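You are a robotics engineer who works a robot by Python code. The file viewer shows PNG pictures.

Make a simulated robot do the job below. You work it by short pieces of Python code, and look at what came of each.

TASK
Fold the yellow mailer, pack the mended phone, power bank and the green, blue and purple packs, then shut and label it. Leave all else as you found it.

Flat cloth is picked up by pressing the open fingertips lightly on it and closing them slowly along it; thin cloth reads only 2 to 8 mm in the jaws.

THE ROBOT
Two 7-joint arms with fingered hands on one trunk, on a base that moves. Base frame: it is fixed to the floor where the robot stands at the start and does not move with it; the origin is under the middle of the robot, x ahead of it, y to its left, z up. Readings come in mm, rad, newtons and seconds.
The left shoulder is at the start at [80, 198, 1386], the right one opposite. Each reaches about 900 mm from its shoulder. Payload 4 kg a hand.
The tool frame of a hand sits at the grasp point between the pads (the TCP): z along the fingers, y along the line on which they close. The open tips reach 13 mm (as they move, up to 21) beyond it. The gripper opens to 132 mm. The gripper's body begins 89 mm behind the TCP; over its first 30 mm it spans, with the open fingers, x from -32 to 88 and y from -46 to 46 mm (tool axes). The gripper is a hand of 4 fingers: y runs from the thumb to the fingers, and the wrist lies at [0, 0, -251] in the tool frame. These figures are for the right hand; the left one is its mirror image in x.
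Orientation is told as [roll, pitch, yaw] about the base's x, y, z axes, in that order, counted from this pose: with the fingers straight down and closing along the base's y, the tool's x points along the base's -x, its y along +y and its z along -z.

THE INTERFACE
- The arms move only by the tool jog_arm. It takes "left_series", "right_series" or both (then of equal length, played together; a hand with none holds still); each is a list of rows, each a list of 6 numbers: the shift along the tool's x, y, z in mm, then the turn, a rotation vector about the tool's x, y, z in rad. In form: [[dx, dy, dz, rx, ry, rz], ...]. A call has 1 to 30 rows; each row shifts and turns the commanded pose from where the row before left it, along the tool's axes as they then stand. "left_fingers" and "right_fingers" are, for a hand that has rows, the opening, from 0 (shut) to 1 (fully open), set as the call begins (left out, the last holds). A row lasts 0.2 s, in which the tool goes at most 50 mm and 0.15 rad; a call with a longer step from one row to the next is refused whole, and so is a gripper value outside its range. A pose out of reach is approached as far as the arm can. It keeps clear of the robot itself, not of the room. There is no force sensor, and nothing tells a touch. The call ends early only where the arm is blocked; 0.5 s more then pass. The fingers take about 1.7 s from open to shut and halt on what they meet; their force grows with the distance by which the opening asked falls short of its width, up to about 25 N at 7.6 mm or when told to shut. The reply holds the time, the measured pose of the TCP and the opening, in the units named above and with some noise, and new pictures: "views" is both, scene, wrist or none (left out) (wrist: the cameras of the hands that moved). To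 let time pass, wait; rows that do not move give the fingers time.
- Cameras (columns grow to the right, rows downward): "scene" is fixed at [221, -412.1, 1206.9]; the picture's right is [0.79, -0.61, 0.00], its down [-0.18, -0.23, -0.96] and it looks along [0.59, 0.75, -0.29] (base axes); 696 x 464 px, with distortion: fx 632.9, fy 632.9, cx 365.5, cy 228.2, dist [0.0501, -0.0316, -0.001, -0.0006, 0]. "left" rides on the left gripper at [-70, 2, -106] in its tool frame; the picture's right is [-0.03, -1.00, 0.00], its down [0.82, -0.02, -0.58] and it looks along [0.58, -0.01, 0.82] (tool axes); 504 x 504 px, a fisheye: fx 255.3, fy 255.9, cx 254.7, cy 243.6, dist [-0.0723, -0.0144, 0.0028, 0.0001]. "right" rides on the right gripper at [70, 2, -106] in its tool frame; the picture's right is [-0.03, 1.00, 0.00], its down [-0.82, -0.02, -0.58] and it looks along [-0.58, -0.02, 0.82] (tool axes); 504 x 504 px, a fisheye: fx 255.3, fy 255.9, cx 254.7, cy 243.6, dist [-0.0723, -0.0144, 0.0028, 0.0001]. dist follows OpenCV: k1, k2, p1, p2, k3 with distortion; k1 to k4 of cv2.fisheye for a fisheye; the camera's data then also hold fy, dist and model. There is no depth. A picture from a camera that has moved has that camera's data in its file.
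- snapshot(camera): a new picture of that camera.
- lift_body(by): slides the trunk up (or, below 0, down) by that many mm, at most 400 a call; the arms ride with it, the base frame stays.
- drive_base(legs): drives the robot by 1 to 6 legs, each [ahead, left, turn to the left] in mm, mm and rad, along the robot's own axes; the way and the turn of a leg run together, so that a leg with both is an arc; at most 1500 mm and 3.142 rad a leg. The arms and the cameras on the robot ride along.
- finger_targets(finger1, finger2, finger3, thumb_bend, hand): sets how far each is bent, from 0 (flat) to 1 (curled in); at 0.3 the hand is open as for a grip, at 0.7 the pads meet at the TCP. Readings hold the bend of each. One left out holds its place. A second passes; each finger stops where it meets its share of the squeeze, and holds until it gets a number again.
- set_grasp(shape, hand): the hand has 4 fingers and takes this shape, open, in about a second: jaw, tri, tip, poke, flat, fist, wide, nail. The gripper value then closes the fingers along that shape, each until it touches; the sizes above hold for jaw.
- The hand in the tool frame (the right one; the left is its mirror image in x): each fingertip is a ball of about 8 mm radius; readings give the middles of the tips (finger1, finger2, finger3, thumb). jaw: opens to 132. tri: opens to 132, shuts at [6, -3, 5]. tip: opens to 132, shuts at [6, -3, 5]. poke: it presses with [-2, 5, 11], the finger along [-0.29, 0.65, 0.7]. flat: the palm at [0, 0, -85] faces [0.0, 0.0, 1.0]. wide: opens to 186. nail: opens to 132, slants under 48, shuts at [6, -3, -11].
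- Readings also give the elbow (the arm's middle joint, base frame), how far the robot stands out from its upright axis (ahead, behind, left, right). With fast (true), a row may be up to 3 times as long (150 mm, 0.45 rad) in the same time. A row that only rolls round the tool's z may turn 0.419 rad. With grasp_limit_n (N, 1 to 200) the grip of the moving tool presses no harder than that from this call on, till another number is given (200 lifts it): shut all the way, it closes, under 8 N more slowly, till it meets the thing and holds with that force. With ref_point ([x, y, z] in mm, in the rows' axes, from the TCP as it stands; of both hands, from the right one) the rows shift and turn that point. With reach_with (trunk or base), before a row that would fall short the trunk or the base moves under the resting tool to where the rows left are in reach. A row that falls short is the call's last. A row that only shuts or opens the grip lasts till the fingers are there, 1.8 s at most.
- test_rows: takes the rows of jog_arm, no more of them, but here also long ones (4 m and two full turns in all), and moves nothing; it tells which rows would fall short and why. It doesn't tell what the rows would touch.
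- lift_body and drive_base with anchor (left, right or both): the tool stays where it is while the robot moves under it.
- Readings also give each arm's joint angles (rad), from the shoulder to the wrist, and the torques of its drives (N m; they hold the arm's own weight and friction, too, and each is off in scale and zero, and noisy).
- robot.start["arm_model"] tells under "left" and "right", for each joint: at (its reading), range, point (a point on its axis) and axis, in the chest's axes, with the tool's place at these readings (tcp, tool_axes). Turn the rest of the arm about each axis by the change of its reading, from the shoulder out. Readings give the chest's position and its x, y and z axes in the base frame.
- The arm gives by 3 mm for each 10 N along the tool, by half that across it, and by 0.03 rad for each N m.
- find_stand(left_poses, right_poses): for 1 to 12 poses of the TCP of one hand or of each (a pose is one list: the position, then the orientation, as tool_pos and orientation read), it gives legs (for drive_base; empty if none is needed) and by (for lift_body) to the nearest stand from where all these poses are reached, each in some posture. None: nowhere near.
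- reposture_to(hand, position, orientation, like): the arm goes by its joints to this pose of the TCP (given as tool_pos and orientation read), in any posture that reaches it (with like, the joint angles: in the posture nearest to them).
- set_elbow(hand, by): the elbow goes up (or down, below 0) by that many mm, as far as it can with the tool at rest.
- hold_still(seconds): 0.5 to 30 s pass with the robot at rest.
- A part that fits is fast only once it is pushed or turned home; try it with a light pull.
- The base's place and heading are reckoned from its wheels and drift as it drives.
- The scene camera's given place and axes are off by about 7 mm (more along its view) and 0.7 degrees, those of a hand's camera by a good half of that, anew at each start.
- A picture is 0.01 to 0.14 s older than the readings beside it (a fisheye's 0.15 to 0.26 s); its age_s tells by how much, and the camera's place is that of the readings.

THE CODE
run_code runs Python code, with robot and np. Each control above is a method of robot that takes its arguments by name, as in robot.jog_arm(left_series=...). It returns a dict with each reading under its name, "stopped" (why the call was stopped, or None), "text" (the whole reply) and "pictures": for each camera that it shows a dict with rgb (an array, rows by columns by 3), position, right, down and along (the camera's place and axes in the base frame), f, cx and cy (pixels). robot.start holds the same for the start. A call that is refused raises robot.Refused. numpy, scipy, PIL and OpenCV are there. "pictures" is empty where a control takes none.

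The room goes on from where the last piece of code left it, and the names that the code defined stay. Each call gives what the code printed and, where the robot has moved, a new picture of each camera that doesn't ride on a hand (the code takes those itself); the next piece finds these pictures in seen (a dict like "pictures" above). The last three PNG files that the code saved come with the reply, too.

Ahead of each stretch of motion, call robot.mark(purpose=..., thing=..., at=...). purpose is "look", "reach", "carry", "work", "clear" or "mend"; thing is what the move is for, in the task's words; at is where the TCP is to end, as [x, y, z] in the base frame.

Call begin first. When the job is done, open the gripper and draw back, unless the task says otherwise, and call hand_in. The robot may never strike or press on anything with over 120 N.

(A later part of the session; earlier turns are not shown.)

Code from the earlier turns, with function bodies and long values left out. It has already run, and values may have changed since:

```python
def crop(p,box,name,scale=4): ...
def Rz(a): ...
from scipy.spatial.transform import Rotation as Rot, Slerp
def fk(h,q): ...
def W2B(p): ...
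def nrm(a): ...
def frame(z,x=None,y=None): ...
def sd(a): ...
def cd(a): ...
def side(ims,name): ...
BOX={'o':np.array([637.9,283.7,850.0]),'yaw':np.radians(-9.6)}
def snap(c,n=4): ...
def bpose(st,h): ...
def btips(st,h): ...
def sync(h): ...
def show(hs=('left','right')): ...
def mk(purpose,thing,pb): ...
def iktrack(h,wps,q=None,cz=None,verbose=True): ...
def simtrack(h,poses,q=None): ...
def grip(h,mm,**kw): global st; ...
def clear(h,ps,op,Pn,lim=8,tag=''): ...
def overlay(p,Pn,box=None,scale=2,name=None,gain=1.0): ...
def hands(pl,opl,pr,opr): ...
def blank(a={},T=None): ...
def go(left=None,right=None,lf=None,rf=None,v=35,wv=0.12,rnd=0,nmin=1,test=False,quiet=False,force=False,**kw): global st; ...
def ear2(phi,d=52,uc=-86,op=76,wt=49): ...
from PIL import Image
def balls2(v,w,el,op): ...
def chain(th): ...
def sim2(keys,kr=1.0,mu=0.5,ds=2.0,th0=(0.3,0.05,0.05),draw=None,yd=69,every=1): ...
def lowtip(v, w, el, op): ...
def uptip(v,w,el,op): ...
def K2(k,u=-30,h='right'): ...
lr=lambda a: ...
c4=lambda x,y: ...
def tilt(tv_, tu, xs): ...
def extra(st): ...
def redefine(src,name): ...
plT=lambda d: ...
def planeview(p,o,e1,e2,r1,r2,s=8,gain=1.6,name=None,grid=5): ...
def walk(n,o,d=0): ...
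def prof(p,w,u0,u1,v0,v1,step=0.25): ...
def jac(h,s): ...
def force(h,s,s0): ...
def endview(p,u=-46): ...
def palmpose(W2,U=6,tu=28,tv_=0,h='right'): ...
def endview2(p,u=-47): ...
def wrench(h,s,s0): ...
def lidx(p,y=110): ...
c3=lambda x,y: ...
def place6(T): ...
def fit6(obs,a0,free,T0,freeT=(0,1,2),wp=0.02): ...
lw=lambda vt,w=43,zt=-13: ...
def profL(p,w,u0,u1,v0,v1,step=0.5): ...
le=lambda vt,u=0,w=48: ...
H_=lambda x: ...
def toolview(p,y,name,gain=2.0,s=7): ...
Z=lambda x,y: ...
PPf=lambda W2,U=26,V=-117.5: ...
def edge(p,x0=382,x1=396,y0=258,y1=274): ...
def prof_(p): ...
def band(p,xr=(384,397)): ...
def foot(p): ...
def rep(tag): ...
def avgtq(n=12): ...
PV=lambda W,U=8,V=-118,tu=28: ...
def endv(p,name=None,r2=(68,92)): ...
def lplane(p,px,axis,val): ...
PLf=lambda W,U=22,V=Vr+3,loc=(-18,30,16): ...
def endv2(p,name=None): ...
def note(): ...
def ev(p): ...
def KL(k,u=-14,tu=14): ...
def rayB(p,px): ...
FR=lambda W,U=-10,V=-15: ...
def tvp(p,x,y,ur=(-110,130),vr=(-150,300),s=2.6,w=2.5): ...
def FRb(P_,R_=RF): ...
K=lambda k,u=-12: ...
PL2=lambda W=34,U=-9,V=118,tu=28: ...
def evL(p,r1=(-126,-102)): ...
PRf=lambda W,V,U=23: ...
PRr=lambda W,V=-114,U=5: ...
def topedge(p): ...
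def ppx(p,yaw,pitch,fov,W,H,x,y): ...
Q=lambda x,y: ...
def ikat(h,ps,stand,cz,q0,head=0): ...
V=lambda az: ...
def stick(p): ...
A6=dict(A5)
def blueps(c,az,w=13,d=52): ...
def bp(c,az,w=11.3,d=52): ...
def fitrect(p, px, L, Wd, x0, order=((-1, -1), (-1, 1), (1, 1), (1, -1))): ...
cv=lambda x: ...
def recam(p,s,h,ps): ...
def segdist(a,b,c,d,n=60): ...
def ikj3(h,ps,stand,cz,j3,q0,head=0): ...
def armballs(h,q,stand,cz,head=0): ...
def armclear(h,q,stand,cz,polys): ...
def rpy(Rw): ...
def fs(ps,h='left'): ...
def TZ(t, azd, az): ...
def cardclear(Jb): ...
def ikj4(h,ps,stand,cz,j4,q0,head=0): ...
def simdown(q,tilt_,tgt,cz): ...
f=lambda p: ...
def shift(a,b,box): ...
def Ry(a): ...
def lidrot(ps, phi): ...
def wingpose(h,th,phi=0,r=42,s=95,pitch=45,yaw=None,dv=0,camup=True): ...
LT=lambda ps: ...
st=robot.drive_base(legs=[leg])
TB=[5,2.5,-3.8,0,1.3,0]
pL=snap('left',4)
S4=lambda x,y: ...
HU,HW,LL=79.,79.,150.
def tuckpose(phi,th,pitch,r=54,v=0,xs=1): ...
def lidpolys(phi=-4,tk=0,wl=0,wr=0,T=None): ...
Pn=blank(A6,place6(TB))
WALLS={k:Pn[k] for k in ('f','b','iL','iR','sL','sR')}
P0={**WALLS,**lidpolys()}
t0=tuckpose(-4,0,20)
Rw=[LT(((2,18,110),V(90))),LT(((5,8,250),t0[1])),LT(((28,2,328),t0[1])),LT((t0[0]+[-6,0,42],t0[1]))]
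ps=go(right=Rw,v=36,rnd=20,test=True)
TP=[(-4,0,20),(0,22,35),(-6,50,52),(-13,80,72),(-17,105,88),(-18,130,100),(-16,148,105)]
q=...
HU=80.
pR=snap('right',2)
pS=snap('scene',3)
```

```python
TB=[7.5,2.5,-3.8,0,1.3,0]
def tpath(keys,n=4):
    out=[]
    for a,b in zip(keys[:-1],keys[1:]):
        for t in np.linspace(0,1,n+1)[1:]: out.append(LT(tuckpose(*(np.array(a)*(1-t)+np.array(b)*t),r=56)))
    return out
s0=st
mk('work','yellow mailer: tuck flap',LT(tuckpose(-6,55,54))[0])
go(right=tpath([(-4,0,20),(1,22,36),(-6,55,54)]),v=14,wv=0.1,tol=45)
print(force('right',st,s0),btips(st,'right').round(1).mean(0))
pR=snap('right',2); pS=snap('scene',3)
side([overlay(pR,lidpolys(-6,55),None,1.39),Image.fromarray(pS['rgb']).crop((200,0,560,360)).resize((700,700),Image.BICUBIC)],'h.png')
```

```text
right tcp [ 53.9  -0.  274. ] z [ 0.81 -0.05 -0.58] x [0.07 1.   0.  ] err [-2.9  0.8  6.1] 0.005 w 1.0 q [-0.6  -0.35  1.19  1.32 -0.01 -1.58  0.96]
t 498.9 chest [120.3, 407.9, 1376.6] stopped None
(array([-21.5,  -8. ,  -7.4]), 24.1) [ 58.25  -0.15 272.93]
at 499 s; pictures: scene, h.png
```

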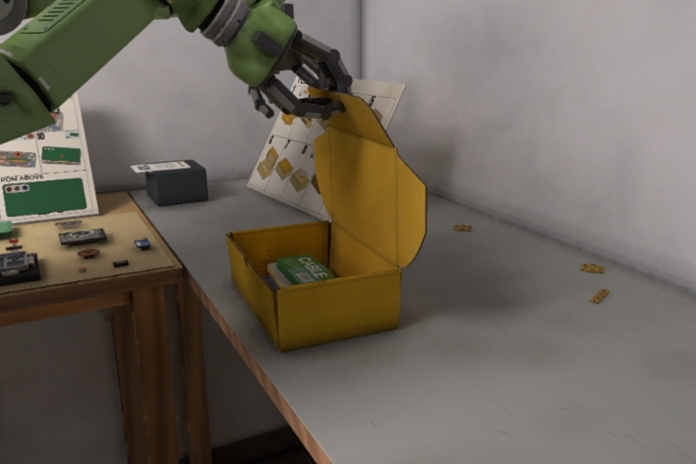

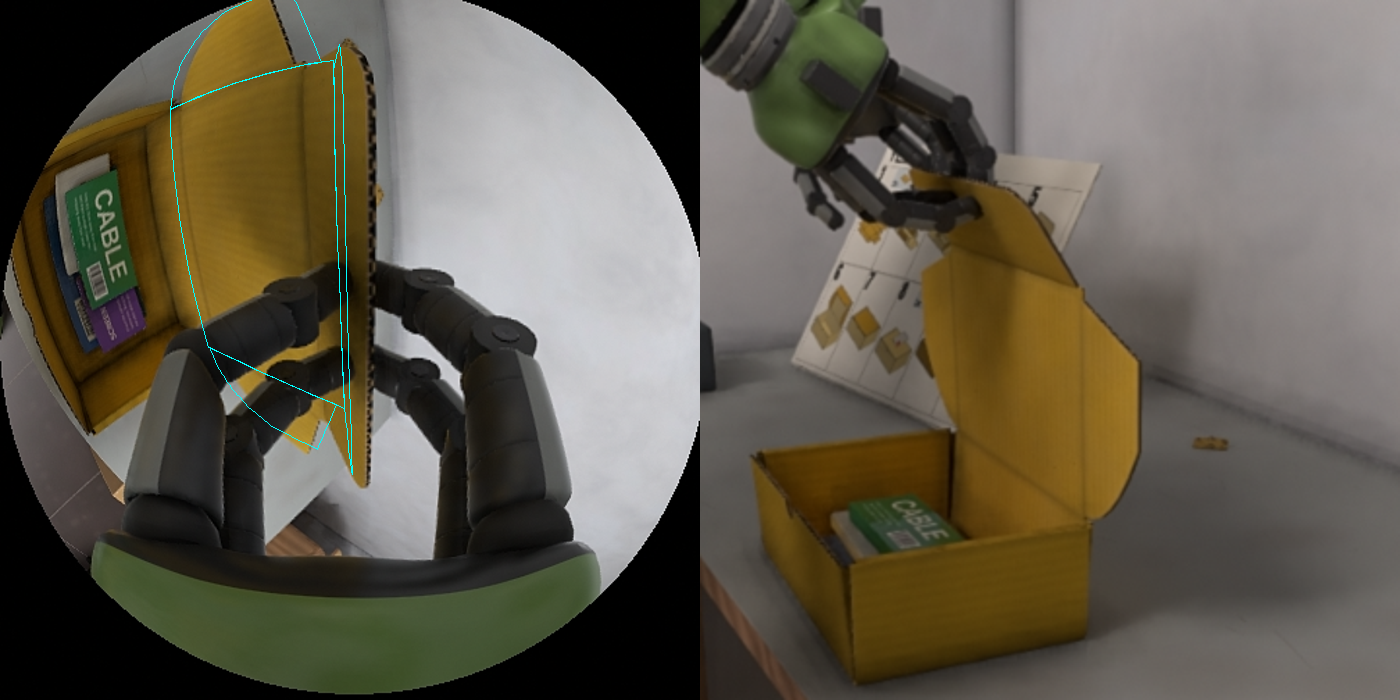

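```python
TB=[12,2.5,-3.8,0,1.3,0]
mk('work','yellow mailer: tuck flap',LT(tuckpose(-18,122,92))[0])
go(right=tpath([(-6,55,54),(-14,85,72),(-18,122,92)]),v=14,wv=0.1,tol=45)
print(btips(st,'right').round(1))
pR=snap('right',2); pS=snap('scene',3); pL=snap('left',2)
side([overlay(pR,lidpolys(-18,122),None,1.39),Image.fromarray(pS['rgb']).crop((200,0,560,360)).resize((700,700),Image.BICUBIC)],'h.png')
overlay(pL,lidpolys(-18,122),(150,0,400,230),3,'l.png',1.4)
```

```text
right tcp [ 75.7  -1.9 215.2] z [ 1.   -0.06  0.05] x [ 0.06  1.   -0.  ] err [-3.2  0.   7.3] 0.015 w 0.6 q [-0.64 -0.24  0.5   1.4  -1.34 -0.72  1.67]
t 501.1 chest [118.9, 407.0, 1376.5] stopped None
[[ 80.5  16.1 222.1]
 [ 77.7 -20.3 222.8]
 [ 79.6 -20.4 209.9]
 [ 81.2  15.7 209.3]]
at 501 s; pictures: scene, h.png, l.png
```

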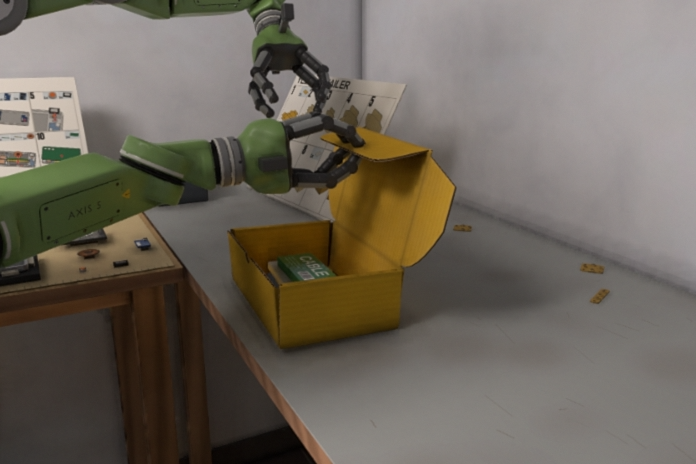

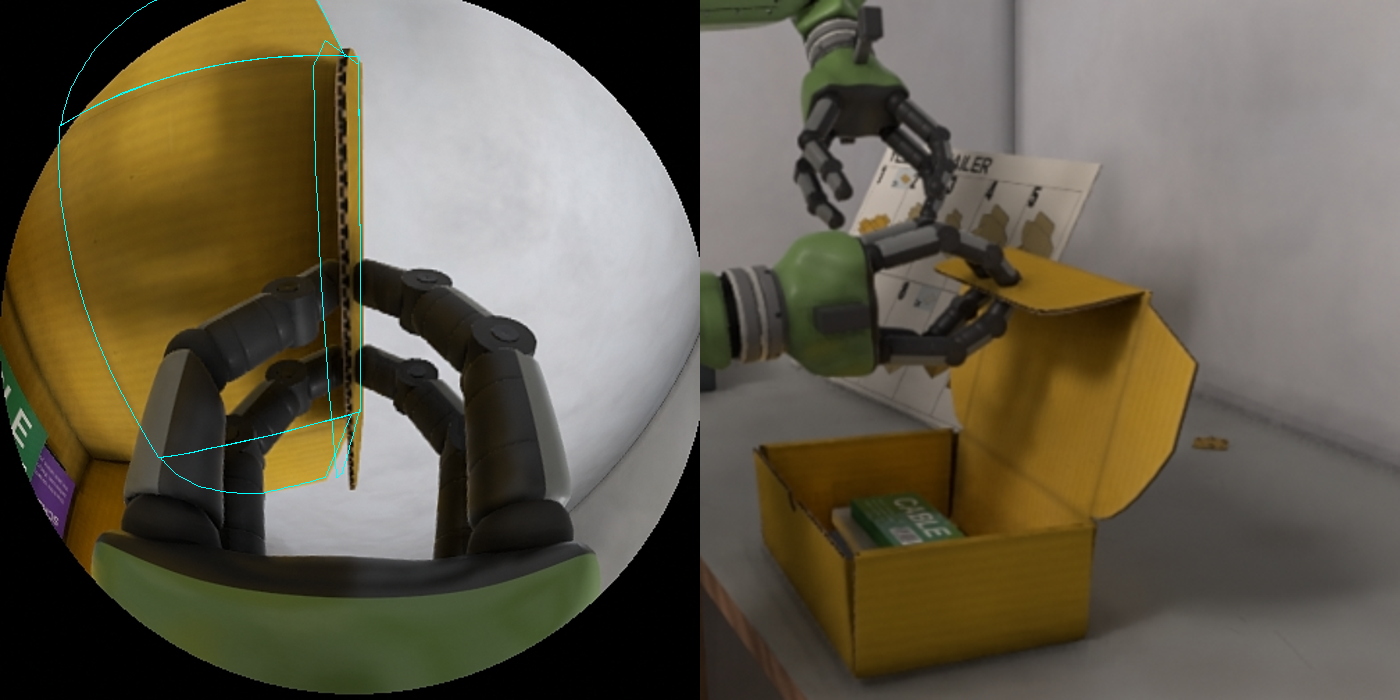

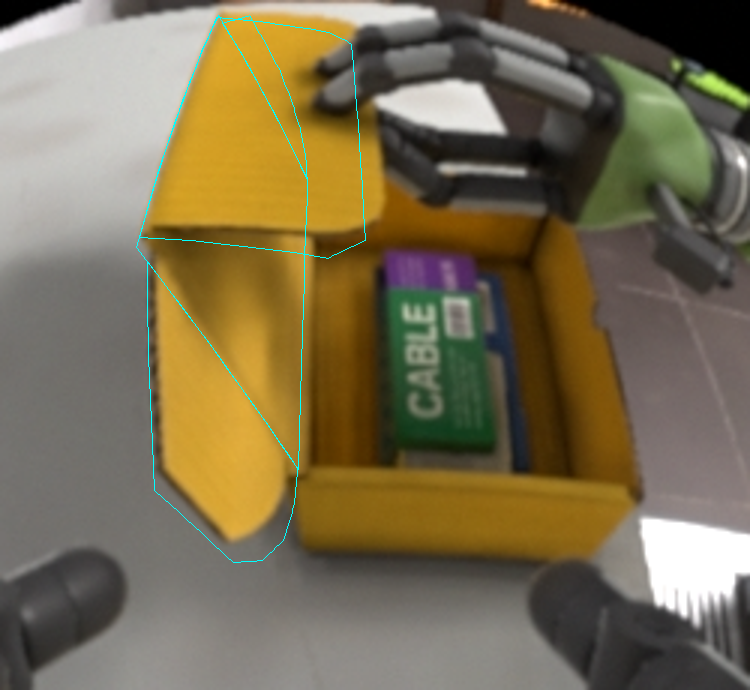

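```python
mk('clear','yellow mailer: tuck flap',LT(tuckpose(-3,62,66))[0])
go(right=tpath([(-18,122,92),(-11,88,78),(-3,64,66)]),v=22,wv=0.13,tol=45,quiet=True)
grip('right',44)
pR=snap('right',2); pS=snap('scene',3); pL=snap('left',2)
side([overlay(pR,lidpolys(-6,60),None,1.39),Image.fromarray(pS['rgb']).crop((200,0,560,360)).resize((700,700),Image.BICUBIC)],'h.png')
overlay(pL,lidpolys(-6,60),(150,0,400,230),3,'l.png',1.4)
show()
```

```text
right width 43.6 None
left tcp [100.3 248.3 247.4] z [-0.05 -0.7  -0.71] x [ 0.05  0.71 -0.7 ] err [-0.3 -0.7  0.2] 0.003 w 66.0 q [ 0.43  0.71  0.92  0.02  1.71 -2.46  0.69]
right tcp [ 45.1  -1.5 258.6] z [ 0.91 -0.06 -0.4 ] x [0.06 1.   0.  ] err [-1.1 -1.7  0.6] 0.006 w 43.6 q [-0.65 -0.45  1.03  1.47 -0.31 -1.27  1.  ]
t 504.6 chest [122.0, 407.9, 1376.5] stopped None
at 505 s; pictures: scene, h.png, l.png
```

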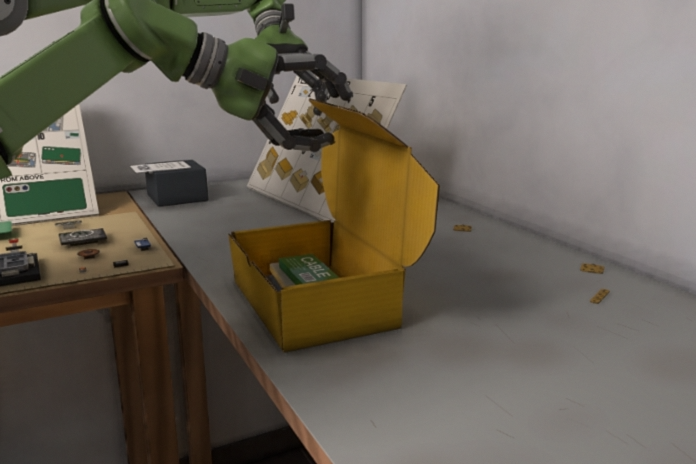

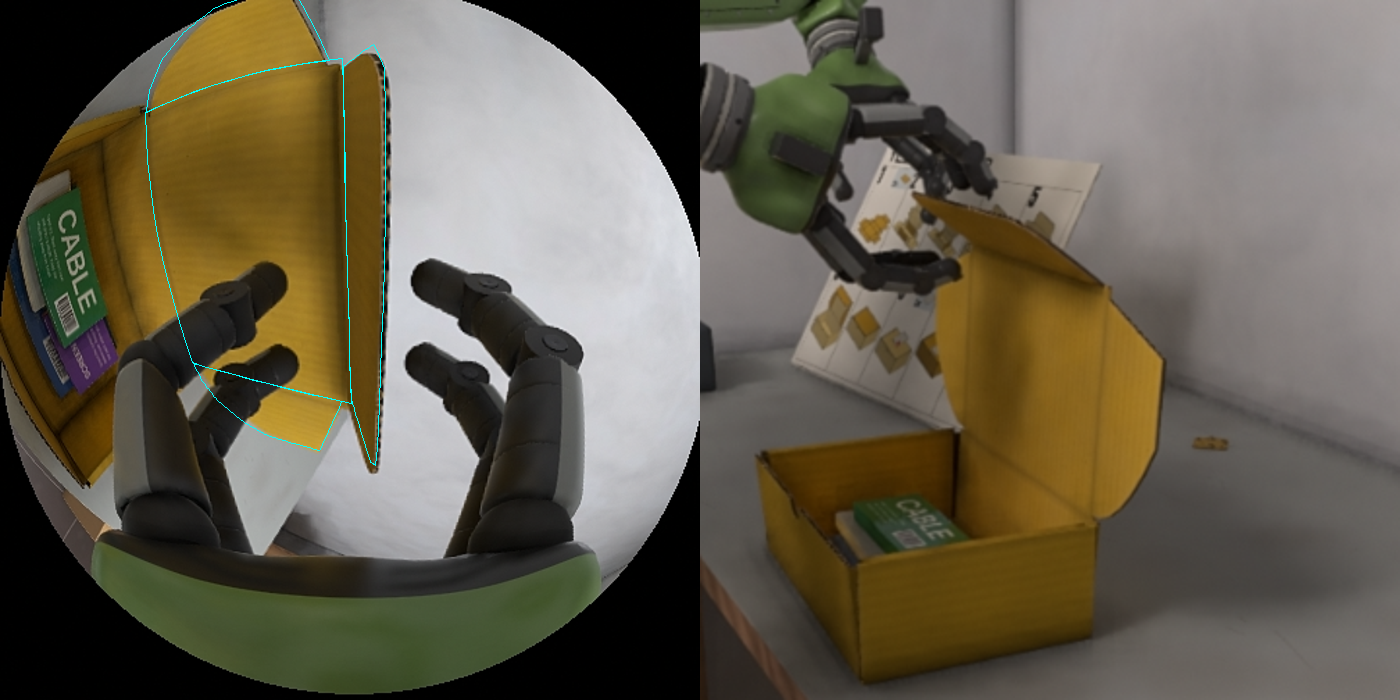

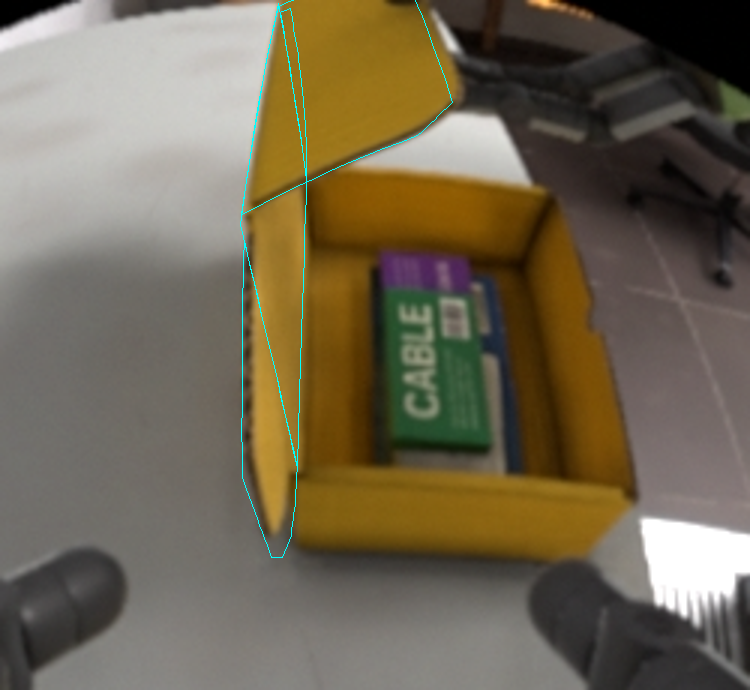

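```python
TB=[13.5,2.5,-3.8,0,1.3,0]; Pn=blank(A6,place6(TB)); WALLS={k:Pn[k] for k in ('f','b','iL','iR','sL','sR')}
def wingpose(h,th,phi=-5.5,r=43,s=98,pitch=47,yaw=None,dv=0,back=0):
    sg=1 if h=='left' else -1; yaw=th if yaw is None else yaw
    e=lambda a:np.array([-sd(a),sg*cd(a),0.])
    z=-(cd(pitch)*e(yaw)+sd(pitch)*np.array([0,0,1.])); up=-sd(pitch)*e(yaw)+cd(pitch)*np.array([0,0,1.])
    p=np.array([HU,sg*111,HW+s])+r*e(th)+[0,-sg*dv,0]-(5+back)*z
    return lidrot((p,frame(z,x=(-up if h=='left' else up))),phi)
def vblock(phi,th,r=38,op=50,v=-10,lift=0):
    d=lambda a:np.array([-sd(a),cd(a)]); C=np.array([HU,HW])+LL*d(phi)
    A=C+r*d(phi+th)+9.2*d(phi+th-90); L_=op+16
    f=lambda b:np.linalg.norm(C-b*d(phi)+(9.2+lift)*d(phi-90)-A)-L_
    from scipy.optimize import brentq
    b=brentq(f,0,120); Bp=C-b*d(phi)+(9.2+lift)*d(phi-90); y=nrm(Bp-A); z=np.array([y[1],-y[0]]); m=(A+Bp)/2-5*z
    return (np.array([m[0],v,m[1]]),frame((z[0],0,z[1]),x=(0,1,0)))
def brace(du=0,v=0,w=48,t=6):
    z=nrm(np.array([-sd(t),-0.707,-0.707])); Rb=frame(z,x=(-1,0,0))
    return (np.array([81+8+18+1+du,v,w]),Rb)
S=W2B(st['chest position'])[:2]; HD=np.degrees(st['robot x, y, heading'][2]-BOX['yaw']); print(S,HD)
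for cz in (1376,1300):
    print('=====',cz)
    for h in ('left','right'):
        q=np.array([0.3,0.5,1.0,0.1,1.5,-2.3,0.7])
        for nm,ps in [('w0',wingpose(h,0)),('w45',wingpose(h,45)),('w92',wingpose(h,100,-2,yaw=88)),('p25',wingpose(h,100,22,yaw=88)),('p35',wingpose(h,98,35,yaw=88)),('p45',wingpose(h,95,45,yaw=88))]:
            q,e1,e2,J=ikat(h,LT(ps),S,cz,[q],HD); print(h[0],nm,q,round(e1,1),round(e2,2),'knee',fk(h,q)[2][2].round(),'elb',fk(h,q)[2][3].round())
    q=np.array([-0.5,-0.1,1.3,0.7,0.6,-2.0,1.2])
    for a in [(45,60),(50,110),(72,115)]:
        q,e1,e2,J=ikat('right',LT(vblock(*a)),S,cz,[q],HD); print('V',a,vblock(*a)[0].round(),vblock(*a)[1][:,2].round(2),q,round(e1,1))
    q,e1,e2,J=ikat('left',LT(brace()),S,cz,[np.array([0.1,0.7,0.5,0.3,1.3,-2.0,-0.9])],HD); print('brace',q,round(e1,1),round(e2,2),W2B(J[5]).round())
for th,phi,yaw in [(0,-5.5,0),(45,-5,45),(100,-2,88),(100,22,88),(95,45,88)]:
    P_={**WALLS,**lidpolys(phi,60,th,th)}; P_.pop('wL'); a=LT(wingpose('left',th,phi,yaw=yaw)); b=LT(wingpose('right',th,phi,yaw=yaw))
    clear('left',a,2,P_,lim=22); print(hands(a,2,b,2))
P_={**WALLS,**lidpolys(45,60,88,88)}; clear('left',LT(brace()),40,P_,lim=14); print(hands(LT(brace()),40,LT(vblock(45,60)),50))
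```

```text
[-529.39   36.42] -4.7812406577836635
===== 1376
l w0 [ 0.25  0.72  0.71  0.11  1.51 -2.21  0.65] 0.0 0.0 knee [ 185.  224. -126.] elb [ 352.  267. -115.]
l w45 [ 0.19 -0.22  1.22  0.93  1.18 -1.88  1.34] 0.0 0.0 knee [  42.  190. -163.] elb [ 201.  220. -223.]
l w92 [-0.23 -0.5   1.19  1.33  0.32 -1.57  2.23] 0.0 0.0 knee [   0.  215. -147.] elb [ 132.  184. -253.]
l p25 [-0.33 -0.75  0.88  1.63 -0.25 -0.81  2.27] 0.0 0.0 knee [ -30.  233. -122.] elb [  23.  215. -284.]
l p35 [-0.37 -0.65  0.51  1.72 -0.89 -0.49  2.73] 0.0 0.0 knee [ -16.  234. -133.] elb [  -4.  229. -305.]
l p45 [-0.34 -0.3  -0.21  2.03 -1.26 -0.37  3.  ] 6.3 0.08 knee [  32.  213. -160.] elb [ -15.  230. -324.]
r w0 [ 0.2   0.75  0.66  0.12  1.49 -2.19  0.64] 0.0 0.0 knee [ 191. -221. -122.] elb [ 360. -255. -113.]
r w45 [ 0.13 -0.18  1.18  0.95  1.16 -1.87  1.36] 0.0 0.0 knee [  48. -194. -165.] elb [ 208. -215. -226.]
r w92 [-0.28 -0.45  1.15  1.32  0.31 -1.58  2.25] 0.0 0.0 knee [   9. -219. -151.] elb [ 140. -181. -256.]
r p25 [-0.38 -0.71  0.85  1.62 -0.26 -0.83  2.29] 0.0 0.0 knee [ -22. -239. -128.] elb [  33. -217. -289.]
r p35 [-0.43 -0.62  0.51  1.7  -0.89 -0.52  2.74] 0.0 0.0 knee [ -10. -239. -137.] elb [   6. -232. -308.]
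r p45 [-0.4  -0.27 -0.21  2.02 -1.24 -0.4   3.  ] 6.2 0.08 knee [  37. -216. -162.] elb [  -5. -234. -327.]
V (45, 60) [-32. -10. 183.] [-0.18  0.   -0.98] [-0.4   0.28  1.36  0.11  1.03 -2.47  1.36] 0.0
V (50, 110) [-24. -10. 152.] [ 0.12  0.   -0.99] [-0.45 -0.1   1.41  0.55  0.71 -2.18  1.18] 0.0
V (72, 115) [-40. -10. 106.] [ 0.47  0.   -0.88] [-0.57 -0.53  1.31  1.04  0.26 -1.68  1.05] 0.0
brace [-0.01  1.1  -0.21  0.33  1.28 -1.61  1.82] 8.7 0.05 [139. 169. 232.]
===== 1300
l w0 [ 0.25  0.73  0.89  0.03  1.64 -2.38  0.85] 0.0 0.0 knee [ 188.  224. -124.] elb [348. 266. -79.]
l w45 [ 0.19 -0.2   1.43  0.84  1.26 -2.04  1.5 ] 0.0 0.0 knee [  46.  190. -164.] elb [ 213.  222. -187.]
l w92 [-0.23 -0.5   1.4   1.28  0.42 -1.78  2.3 ] 0.0 0.0 knee [   1.  215. -147.] elb [ 151.  180. -223.]
l p25 [-0.33 -0.82  1.05  1.72 -0.1  -1.03  2.22] 0.0 0.0 knee [ -37.  236. -114.] elb [  33.  212. -269.]
l p35 [-0.37 -0.8   0.77  1.8  -0.58 -0.63  2.46] 0.0 0.0 knee [ -34.  240. -117.] elb [  -5.  230. -286.]
l p45 [-0.39 -0.64  0.4   1.87 -1.21 -0.46  2.98] 0.0 0.0 knee [ -14.  235. -134.] elb [ -18.  236. -306.]
r w0 [ 0.2   0.77  0.85  0.03  1.62 -2.35  0.84] 0.0 0.0 knee [ 193. -222. -121.] elb [ 356. -255.  -76.]
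r w45 [ 0.13 -0.17  1.4   0.84  1.24 -2.02  1.51] 0.0 0.0 knee [  51. -195. -166.] elb [ 220. -217. -187.]
r w92 [-0.28 -0.45  1.38  1.25  0.4  -1.78  2.31] 0.0 0.0 knee [   8. -219. -151.] elb [ 158. -176. -222.]
r p25 [-0.38 -0.78  1.06  1.69 -0.12 -1.04  2.24] 0.0 0.0 knee [ -31. -243. -119.] elb [  43. -213. -271.]
r p35 [-0.43 -0.77  0.78  1.77 -0.6  -0.66  2.48] 0.0 0.0 knee [ -28. -247. -120.] elb [   6. -232. -288.]
r p45 [-0.45 -0.62  0.43  1.83 -1.2  -0.49  2.99] 0.0 0.0 knee [ -10. -241. -136.] elb [  -7. -239. -308.]
V (45, 60) [-32. -10. 183.] [-0.18  0.   -0.98] [-0.4   0.39  1.44  0.03  1.3  -2.78  1.63] 0.0
V (50, 110) [-24. -10. 152.] [ 0.12  0.   -0.99] [-0.45 -0.01  1.42  0.64  0.96 -2.54  1.43] 0.0
V (72, 115) [-40. -10. 106.] [ 0.47  0.   -0.88] [-0.57 -0.41  1.24  1.26  0.43 -2.04  1.16] 0.0
brace [-0.01  1.    0.25  0.03  1.33 -1.76  1.94] 0.0 0.0 [159. 170. 225.]
 left [113. 154. 180.] lid:tip+y-x:22
hands R:tip+y+x L:tip+y-x 266
 left [ 79. 142. 183.] lid:tip-y-x:22
hands R:mid-y+x L:mid-y-x 235
 left [ 58. 103. 182.] lid:tip+y-x:20 tuck:prox-y-x:17
hands R:wrist L:wrist 95
 left [ 20. 106. 156.] lid:tip+y-x:20 tuck:prox-y-x:17
hands R:wrist L:wrist 95
 left [ -4. 111. 118.] f:prox-y+x:12 iL:tip+y+x:11 sL:tip+y+x:11 lid:tip+y-x:21 tuck:prox-y-x:17
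hands R:wrist L:wrist 103
 left [121.  -5.  48.] b:tip-y+x:1 lid:dist-y+x:2 wL:palm:12 TABLE:tip+y-x:15
hands R:mid+y+x L:palm 82
at 505 s; pictures: none, as the robot has not moved
```

```python
P0={**WALLS,**lidpolys(-5.5,60)}
p,Rb=bpose(st,'right')
Rwait=LT(((88,-245,264),wingpose('right',0,0)[1]))
from scipy.spatial.transform import Slerp
def mixR(Ra,Rb_,t): return Slerp([0,1],Rot.from_matrix([Ra,Rb_]))(t).as_matrix()
Rw=[(p-45*Rb[:,2],Rb),((-5,-130,285),mixR(Rb,Rwait[1],0.45)),((35,-235,275),mixR(Rb,Rwait[1],0.85)),Rwait]
ps=go(right=Rw,v=36,wv=0.14,rnd=18,test=True)
for b in ps['right'][1:]: clear('right',cv(b),44,P0,lim=15)
simtrack('right',ps['right'][::3])
```

```text
12 rows every row is in reach
 right [ 30.   1. 265.] tuck:tip+y-x:13
 right [  4. -11. 277.] 
 right [  1. -41. 279.] 
 right [ -1. -70. 281.] 
 right [ -3. -99. 283.] 
 right [  -3. -128.  284.] 
 right [   5. -155.  283.] 
 right [  15. -182.  280.] 
 right [  25. -208.  278.] 
 right [  38. -232.  274.] 
 right [  68. -244.  268.] 
 right [  85. -248.  264.] 
[ 46.   0. 258.] [-0.66 -0.44  1.02  1.46 -0.31 -1.27  1.  ] 0.0 knee [  22. -242. -152.] elb [ 118. -168. -272.]
[  1. -41. 279.] [-0.51 -0.66  1.18  1.67  0.1  -1.47  0.86] 0.0 knee [ -11. -248. -133.] elb [  90. -192. -260.]
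[  -3. -128.  284.] [ 0.02 -0.63  1.47  1.4   0.98 -1.92  0.71] 0.0 knee [ -20. -196. -136.] elb [ 130. -199. -221.]
[  25. -208.  278.] [ 0.31 -0.06  1.46  0.66  1.57 -2.38  0.84] 0.0 knee [  69. -195. -168.] elb [ 232. -247. -161.]
[  85. -248.  264.] [ 0.35  0.79  0.72  0.21  1.74 -2.51  0.83] 0.0 knee [ 191. -240. -117.] elb [ 351. -298.  -90.]
at 505 s; pictures: scene
```

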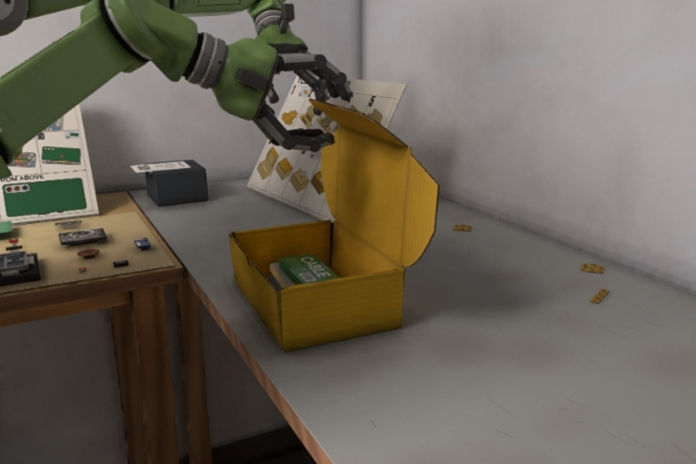

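```python
mk('reach','yellow mailer: lid wings',Rwait[0]-[0,0,84])
go(right=Rw,v=36,wv=0.14,rnd=18,quiet=True)
st=robot.lift_body(by=-84)
print([l for l in st['text'].split('\n') if not l.startswith(('left_','right_'))])
sync('left'); sync('right'); show()
pR=snap('right',3); pL=snap('left',3)
M_={**lidpolys(-5.5,60),'b':Pn['b'],'sL':Pn['sL'],'sR':Pn['sR']}
side([overlay(pL,M_,(130,0,400,270),2.55,None,1.3),overlay(pR,M_,(110,0,380,270),2.55,None,1.2)],'h.png')
```

```text
['time: 509.6', 'trunk travel left (down, up): [-702.0, 138.0]', 'robot x, y, heading: [117.1, 407.2, -0.251]', 'stands out: [705.0, 275.0, 499.0, 459.0]', 'chest position: [122.7, 406.0, 1295.5]', 'chest axes: [[0.9688, -0.2479, -0.0035], [0.2479, 0.9688, -0.0001], [0.0034, -0.0008, 1.0]]']
left tcp [100.3 246.2 165.1] z [-0.05 -0.7  -0.71] x [ 0.05  0.71 -0.7 ] err [0. 0. 0.] 0.0 w 66.0 q [ 0.43  0.69  0.91  0.05  1.72 -2.48  0.72]
right tcp [  83.7 -248.3  180. ] z [ 0.04  0.68 -0.73] x [0.04 0.73 0.68] err [0. 0. 0.] 0.0 w 43.8 q [ 0.35  0.77  0.73  0.23  1.76 -2.53  0.84]
t 509.6 chest [122.7, 406.0, 1295.5] stopped None
at 510 s; pictures: scene, h.png
```

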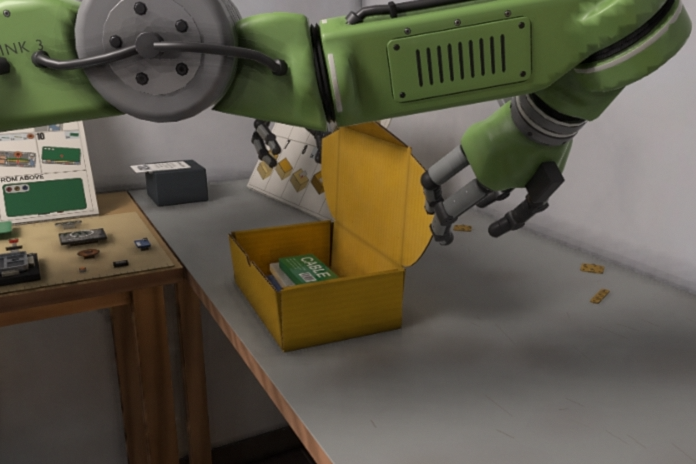

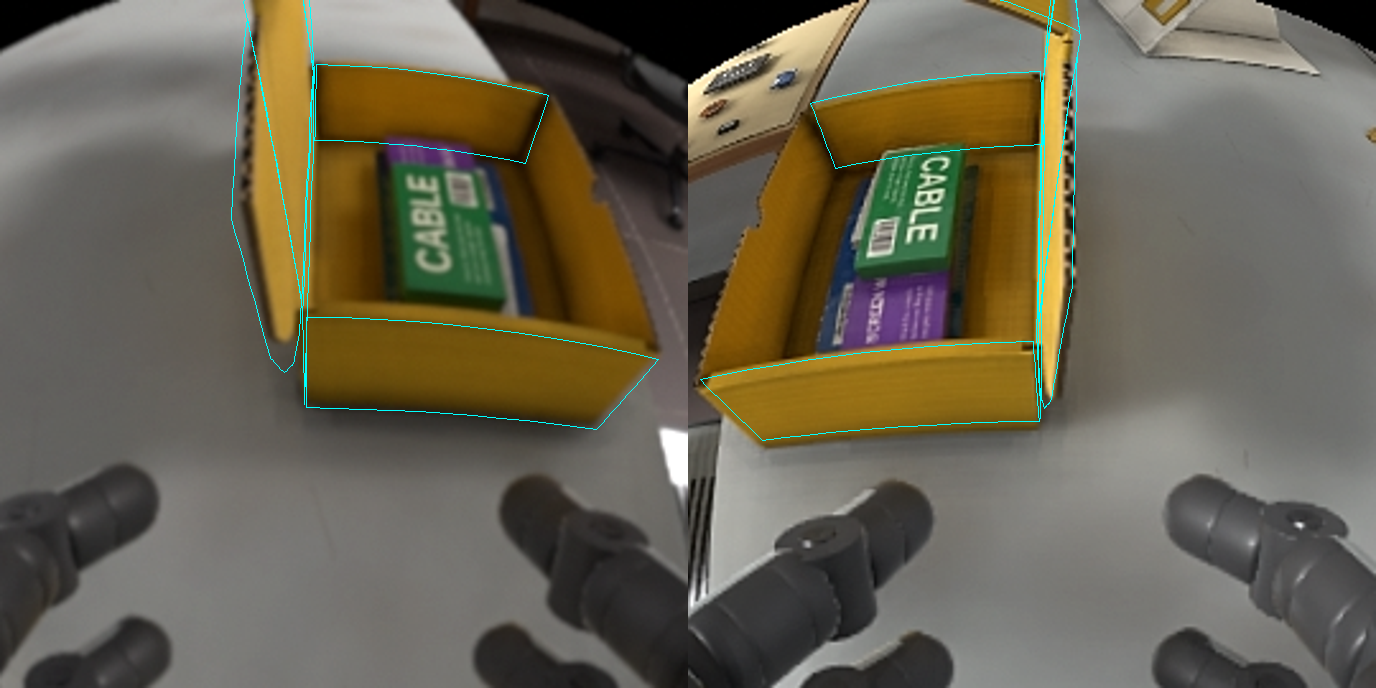

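```python
TB=[13.5,1,-4.1,0,1.3,0]; Pn=blank(A6,place6(TB)); WALLS={k:Pn[k] for k in ('f','b','iL','iR','sL','sR')}
WP=lambda h,th,phi,**k:LT(wingpose(h,th,phi,**{'r':41,'s':98,**k}))
a=WP('left',0,-4.5); b=WP('right',0,-4.5); print(a[0].round(1),b[0].round(1))
mk('reach','yellow mailer: lid wings',a[0])
go(left=[(a[0]+[2,55,4],a[1]),a],right=[(b[0]+[-3,-55,4],b[1]),b],lf=40,rf=40,v=20,rnd=10)
pR=snap('right',2); pL=snap('left',2)
side([Image.fromarray(p['rgb']).crop((100,60,400,360)).resize((690,690),Image.BICUBIC) for p in (pL,pR)],'h.png')
```

```text
[112.4 149.7 180.3] [  90.1 -160.3  180.3]
left tcp [112.8 152.2 179.6] z [-0.1  -0.68 -0.73] x [-0.01  0.73 -0.68] err [ 0.4  2.5 -0.7] 0.006 w 39.3 q [ 0.25  0.7   0.95  0.05  1.68 -2.41  0.89]
right tcp [  90.4 -161.1  180.5] z [ 0.    0.68 -0.73] x [0.11 0.72 0.68] err [ 0.3 -0.8  0.2] 0.011 w 40.0 q [ 0.2   0.67  0.87  0.24  1.74 -2.47  1.  ]
t 512.1 chest [121.5, 404.9, 1287.7] stopped None
at 512 s; pictures: scene, h.png
```

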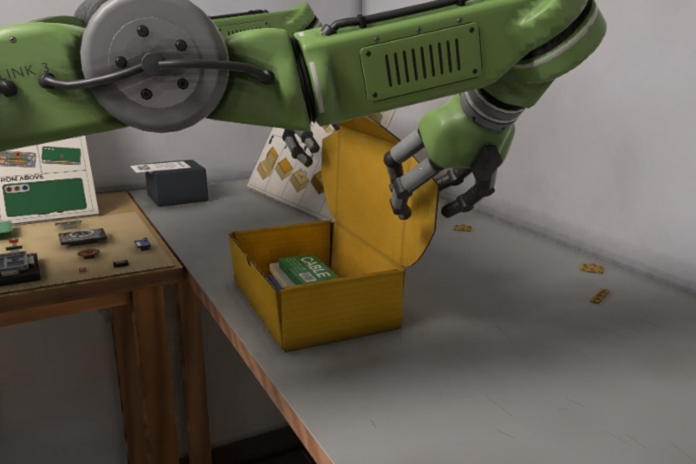

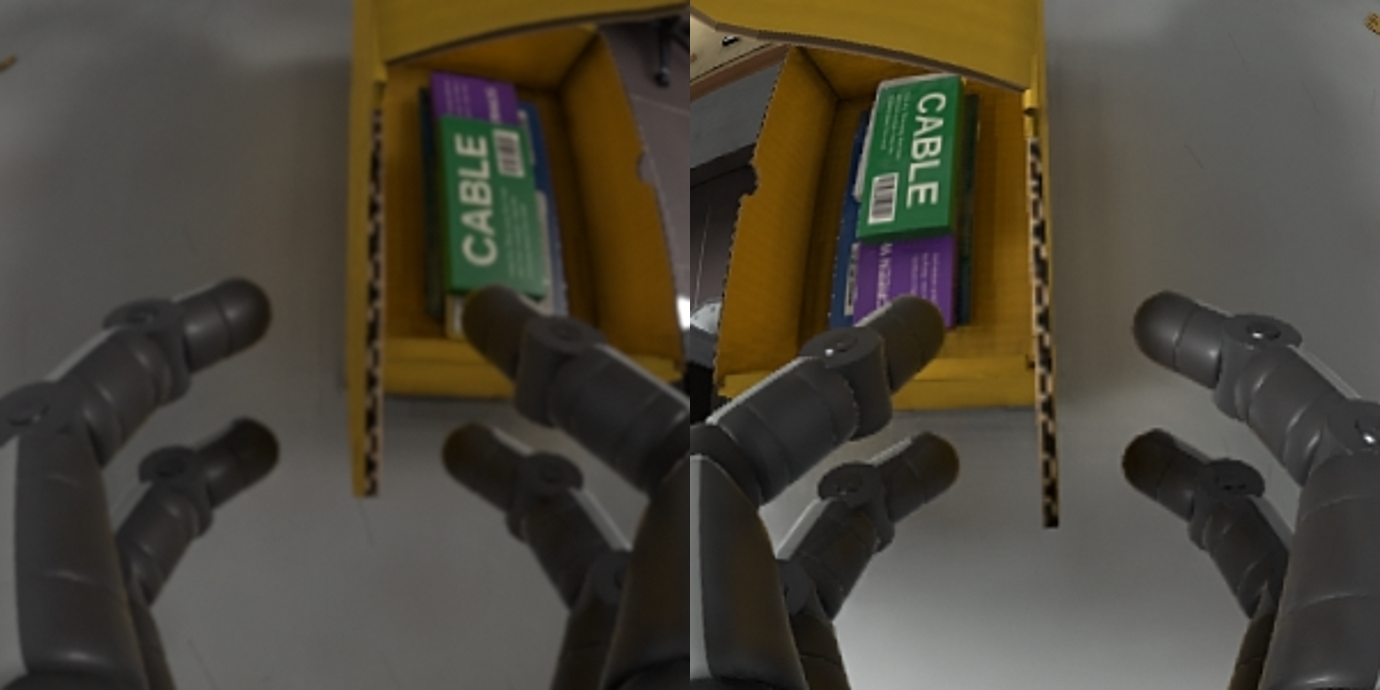

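```python
TB=[13.5,0.3,-4.1,0,1.3,0]
OFF={'left':np.array([0,-2.0,0.]),'right':np.array([0,0.5,0.])}
def WP(h,th,phi,**k):
    p,R=LT(wingpose(h,th,phi,**{'r':41,'s':98,**k})); return (p+OFF[h],R)
def wpath(h,keys,n=4):
    out=[]
    for a,b in zip(keys[:-1],keys[1:]):
        for t in np.linspace(0,1,n+1)[1:]:
            x=np.array(a)*(1-t)+np.array(b)*t; out.append(WP(h,x[0],x[1],yaw=x[2],dv=x[3]))
    return out
go(left=[WP('left',0,-4.5)],right=[WP('right',0,-4.5)],lf=0,rf=0,nmin=5,quiet=True,grasp_limit_n=200)
print(st['left_gripper_width'],st['right_gripper_width'])
K=[(0,-4.5,0,0),(55,-4.5,55,0)]
mk('work','yellow mailer: lid wings',WP('left',55,-4.5)[0])
go(left=wpath('left',K,6),right=wpath('right',K,6),v=14,wv=0.11,tol=45)
pR=snap('right',2); pL=snap('left',2); pS=snap('scene',3)
M_=lidpolys(-4.5,60,55,55)
side([overlay(p,M_,(60,0,440,380),1.8,None,1.3) for p in (pL,pR)],'h.png')
```

```text
0.2 0.3
left tcp [ 73.3 132.6 183.2] z [ 0.47 -0.43 -0.77] x [-0.62  0.46 -0.63] err [-1.5  1.9  0. ] 0.006 w 0.2 q [ 0.12 -0.32  1.49  0.98  1.11 -1.97  1.66]
right tcp [  55.1 -139.6  183.5] z [ 0.53  0.35 -0.77] x [0.68 0.37 0.63] err [-0.2 -0.5  0.3] 0.0 w 0.4 q [ 0.07 -0.38  1.68  0.76  1.02 -1.84  1.58]
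t 517.6 chest [120.4, 404.2, 1284.5] stopped None
at 518 s; pictures: scene, h.png
```

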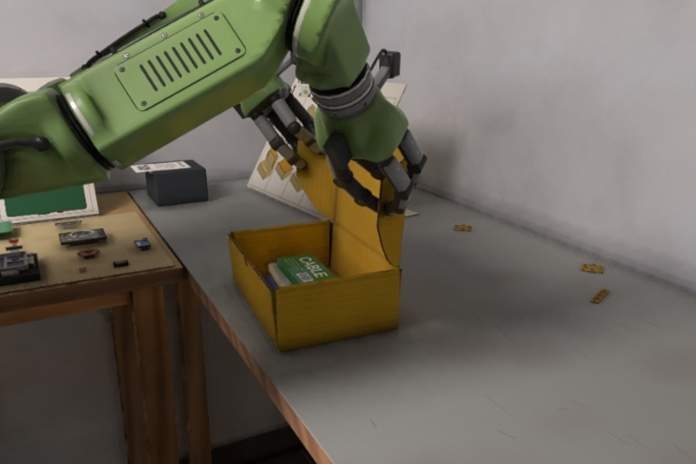

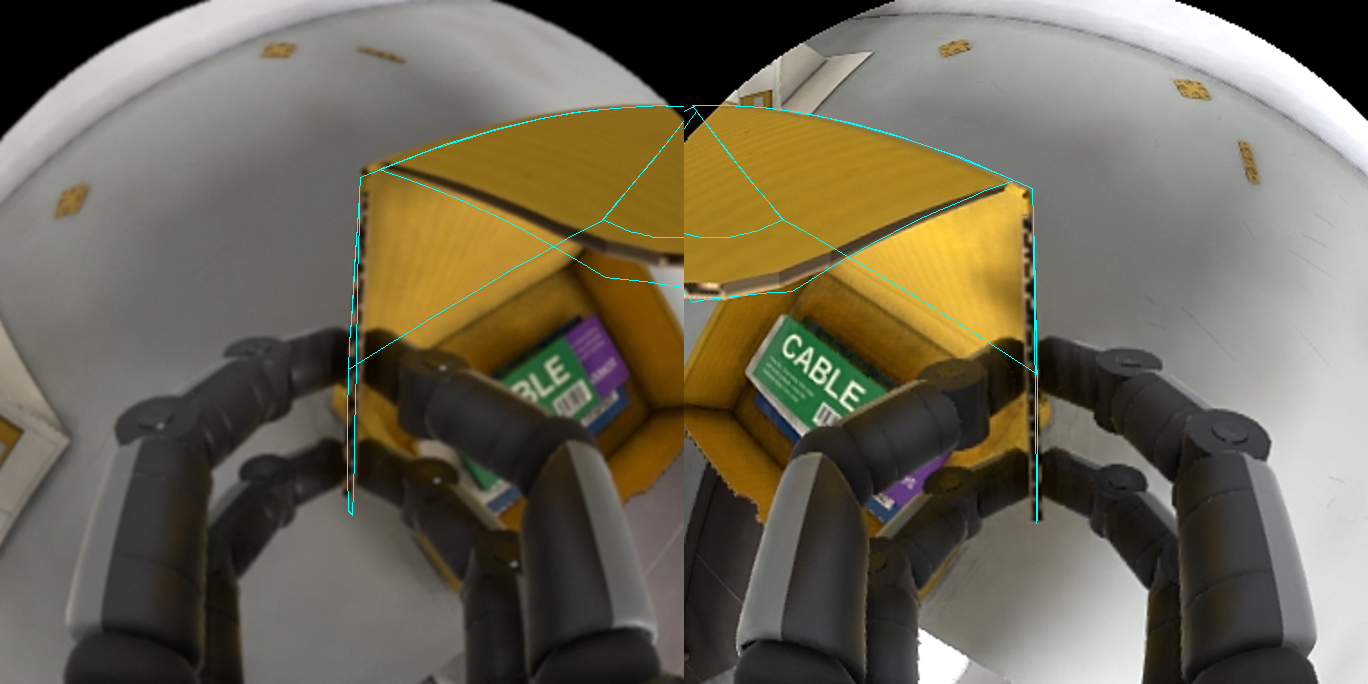

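```python
K=[(55,-4.5,55,0),(97,-3,93,0)]
for h in ('left','right'):
    ps=go(**{h:wpath(h,K,5)},v=14,wv=0.11,test=True); simtrack(h,ps[h][::4])
mk('work','yellow mailer: lid wings',WP('left',97,-3)[0])
go(left=wpath('left',K,5),right=wpath('right',K,5),v=14,wv=0.11,tol=45)
pR=snap('right',3); pL=snap('left',3); pS=snap('scene',3)
Pn=blank(A6,place6(TB))
M_={**lidpolys(-3,60,97,97),'sL':Pn['sL'],'sR':Pn['sR'],'f':Pn['f']}
side([overlay(p,M_,(90,50,420,380),2.08,None,1.4) for p in (pL,pR)],'h.png')
crop(pS,(200,90,460,370),'s.png',3.4)
```

```text
8 rows every row is in reach
[ 75. 131. 183.] [ 0.12 -0.32  1.48  0.98  1.11 -1.97  1.66] 0.0 knee [  27.  190. -159.] elb [ 194.  211. -192.]
[ 66. 117. 183.] [-0.05 -0.47  1.49  1.16  0.73 -1.84  1.99] 0.0 knee [   3.  200. -150.] elb [ 166.  192. -206.]
[ 62. 101. 183.] [-0.25 -0.46  1.48  1.17  0.38 -1.84  2.41] 0.0 knee [   6.  215. -150.] elb [ 163.  175. -207.]
8 rows every row is in reach
[  55. -139.  183.] [ 0.06 -0.38  1.66  0.78  1.02 -1.84  1.59] 0.0 knee [  17. -195. -156.] elb [ 188. -205. -169.]
[  48. -124.  183.] [-0.12 -0.53  1.66  0.99  0.66 -1.73  1.96] 0.0 knee [  -6. -208. -145.] elb [ 160. -189. -184.]
[  47. -108.  183.] [-0.32 -0.51  1.64  0.98  0.31 -1.74  2.41] 0.0 knee [   1. -224. -146.] elb [ 159. -172. -185.]
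left tcp [ 62.7 102.7 182.7] z [ 0.64 -0.01 -0.77] x [-0.77  0.01 -0.64] err [ 0.4  1.8 -0.1] 0.01 w 0.2 q [-0.26 -0.45  1.47  1.19  0.39 -1.86  2.43]
right tcp [  46.6 -108.1  183.2] z [ 0.64 -0.08 -0.77] x [ 0.76 -0.1   0.64] err [-0.5 -0.4  0.4] 0.005 w 0.3 q [-0.31 -0.53  1.68  0.95  0.3  -1.73  2.41]
t 519.5 chest [120.6, 406.0, 1284.3] stopped None
at 520 s; pictures: scene, h.png, s.png
```

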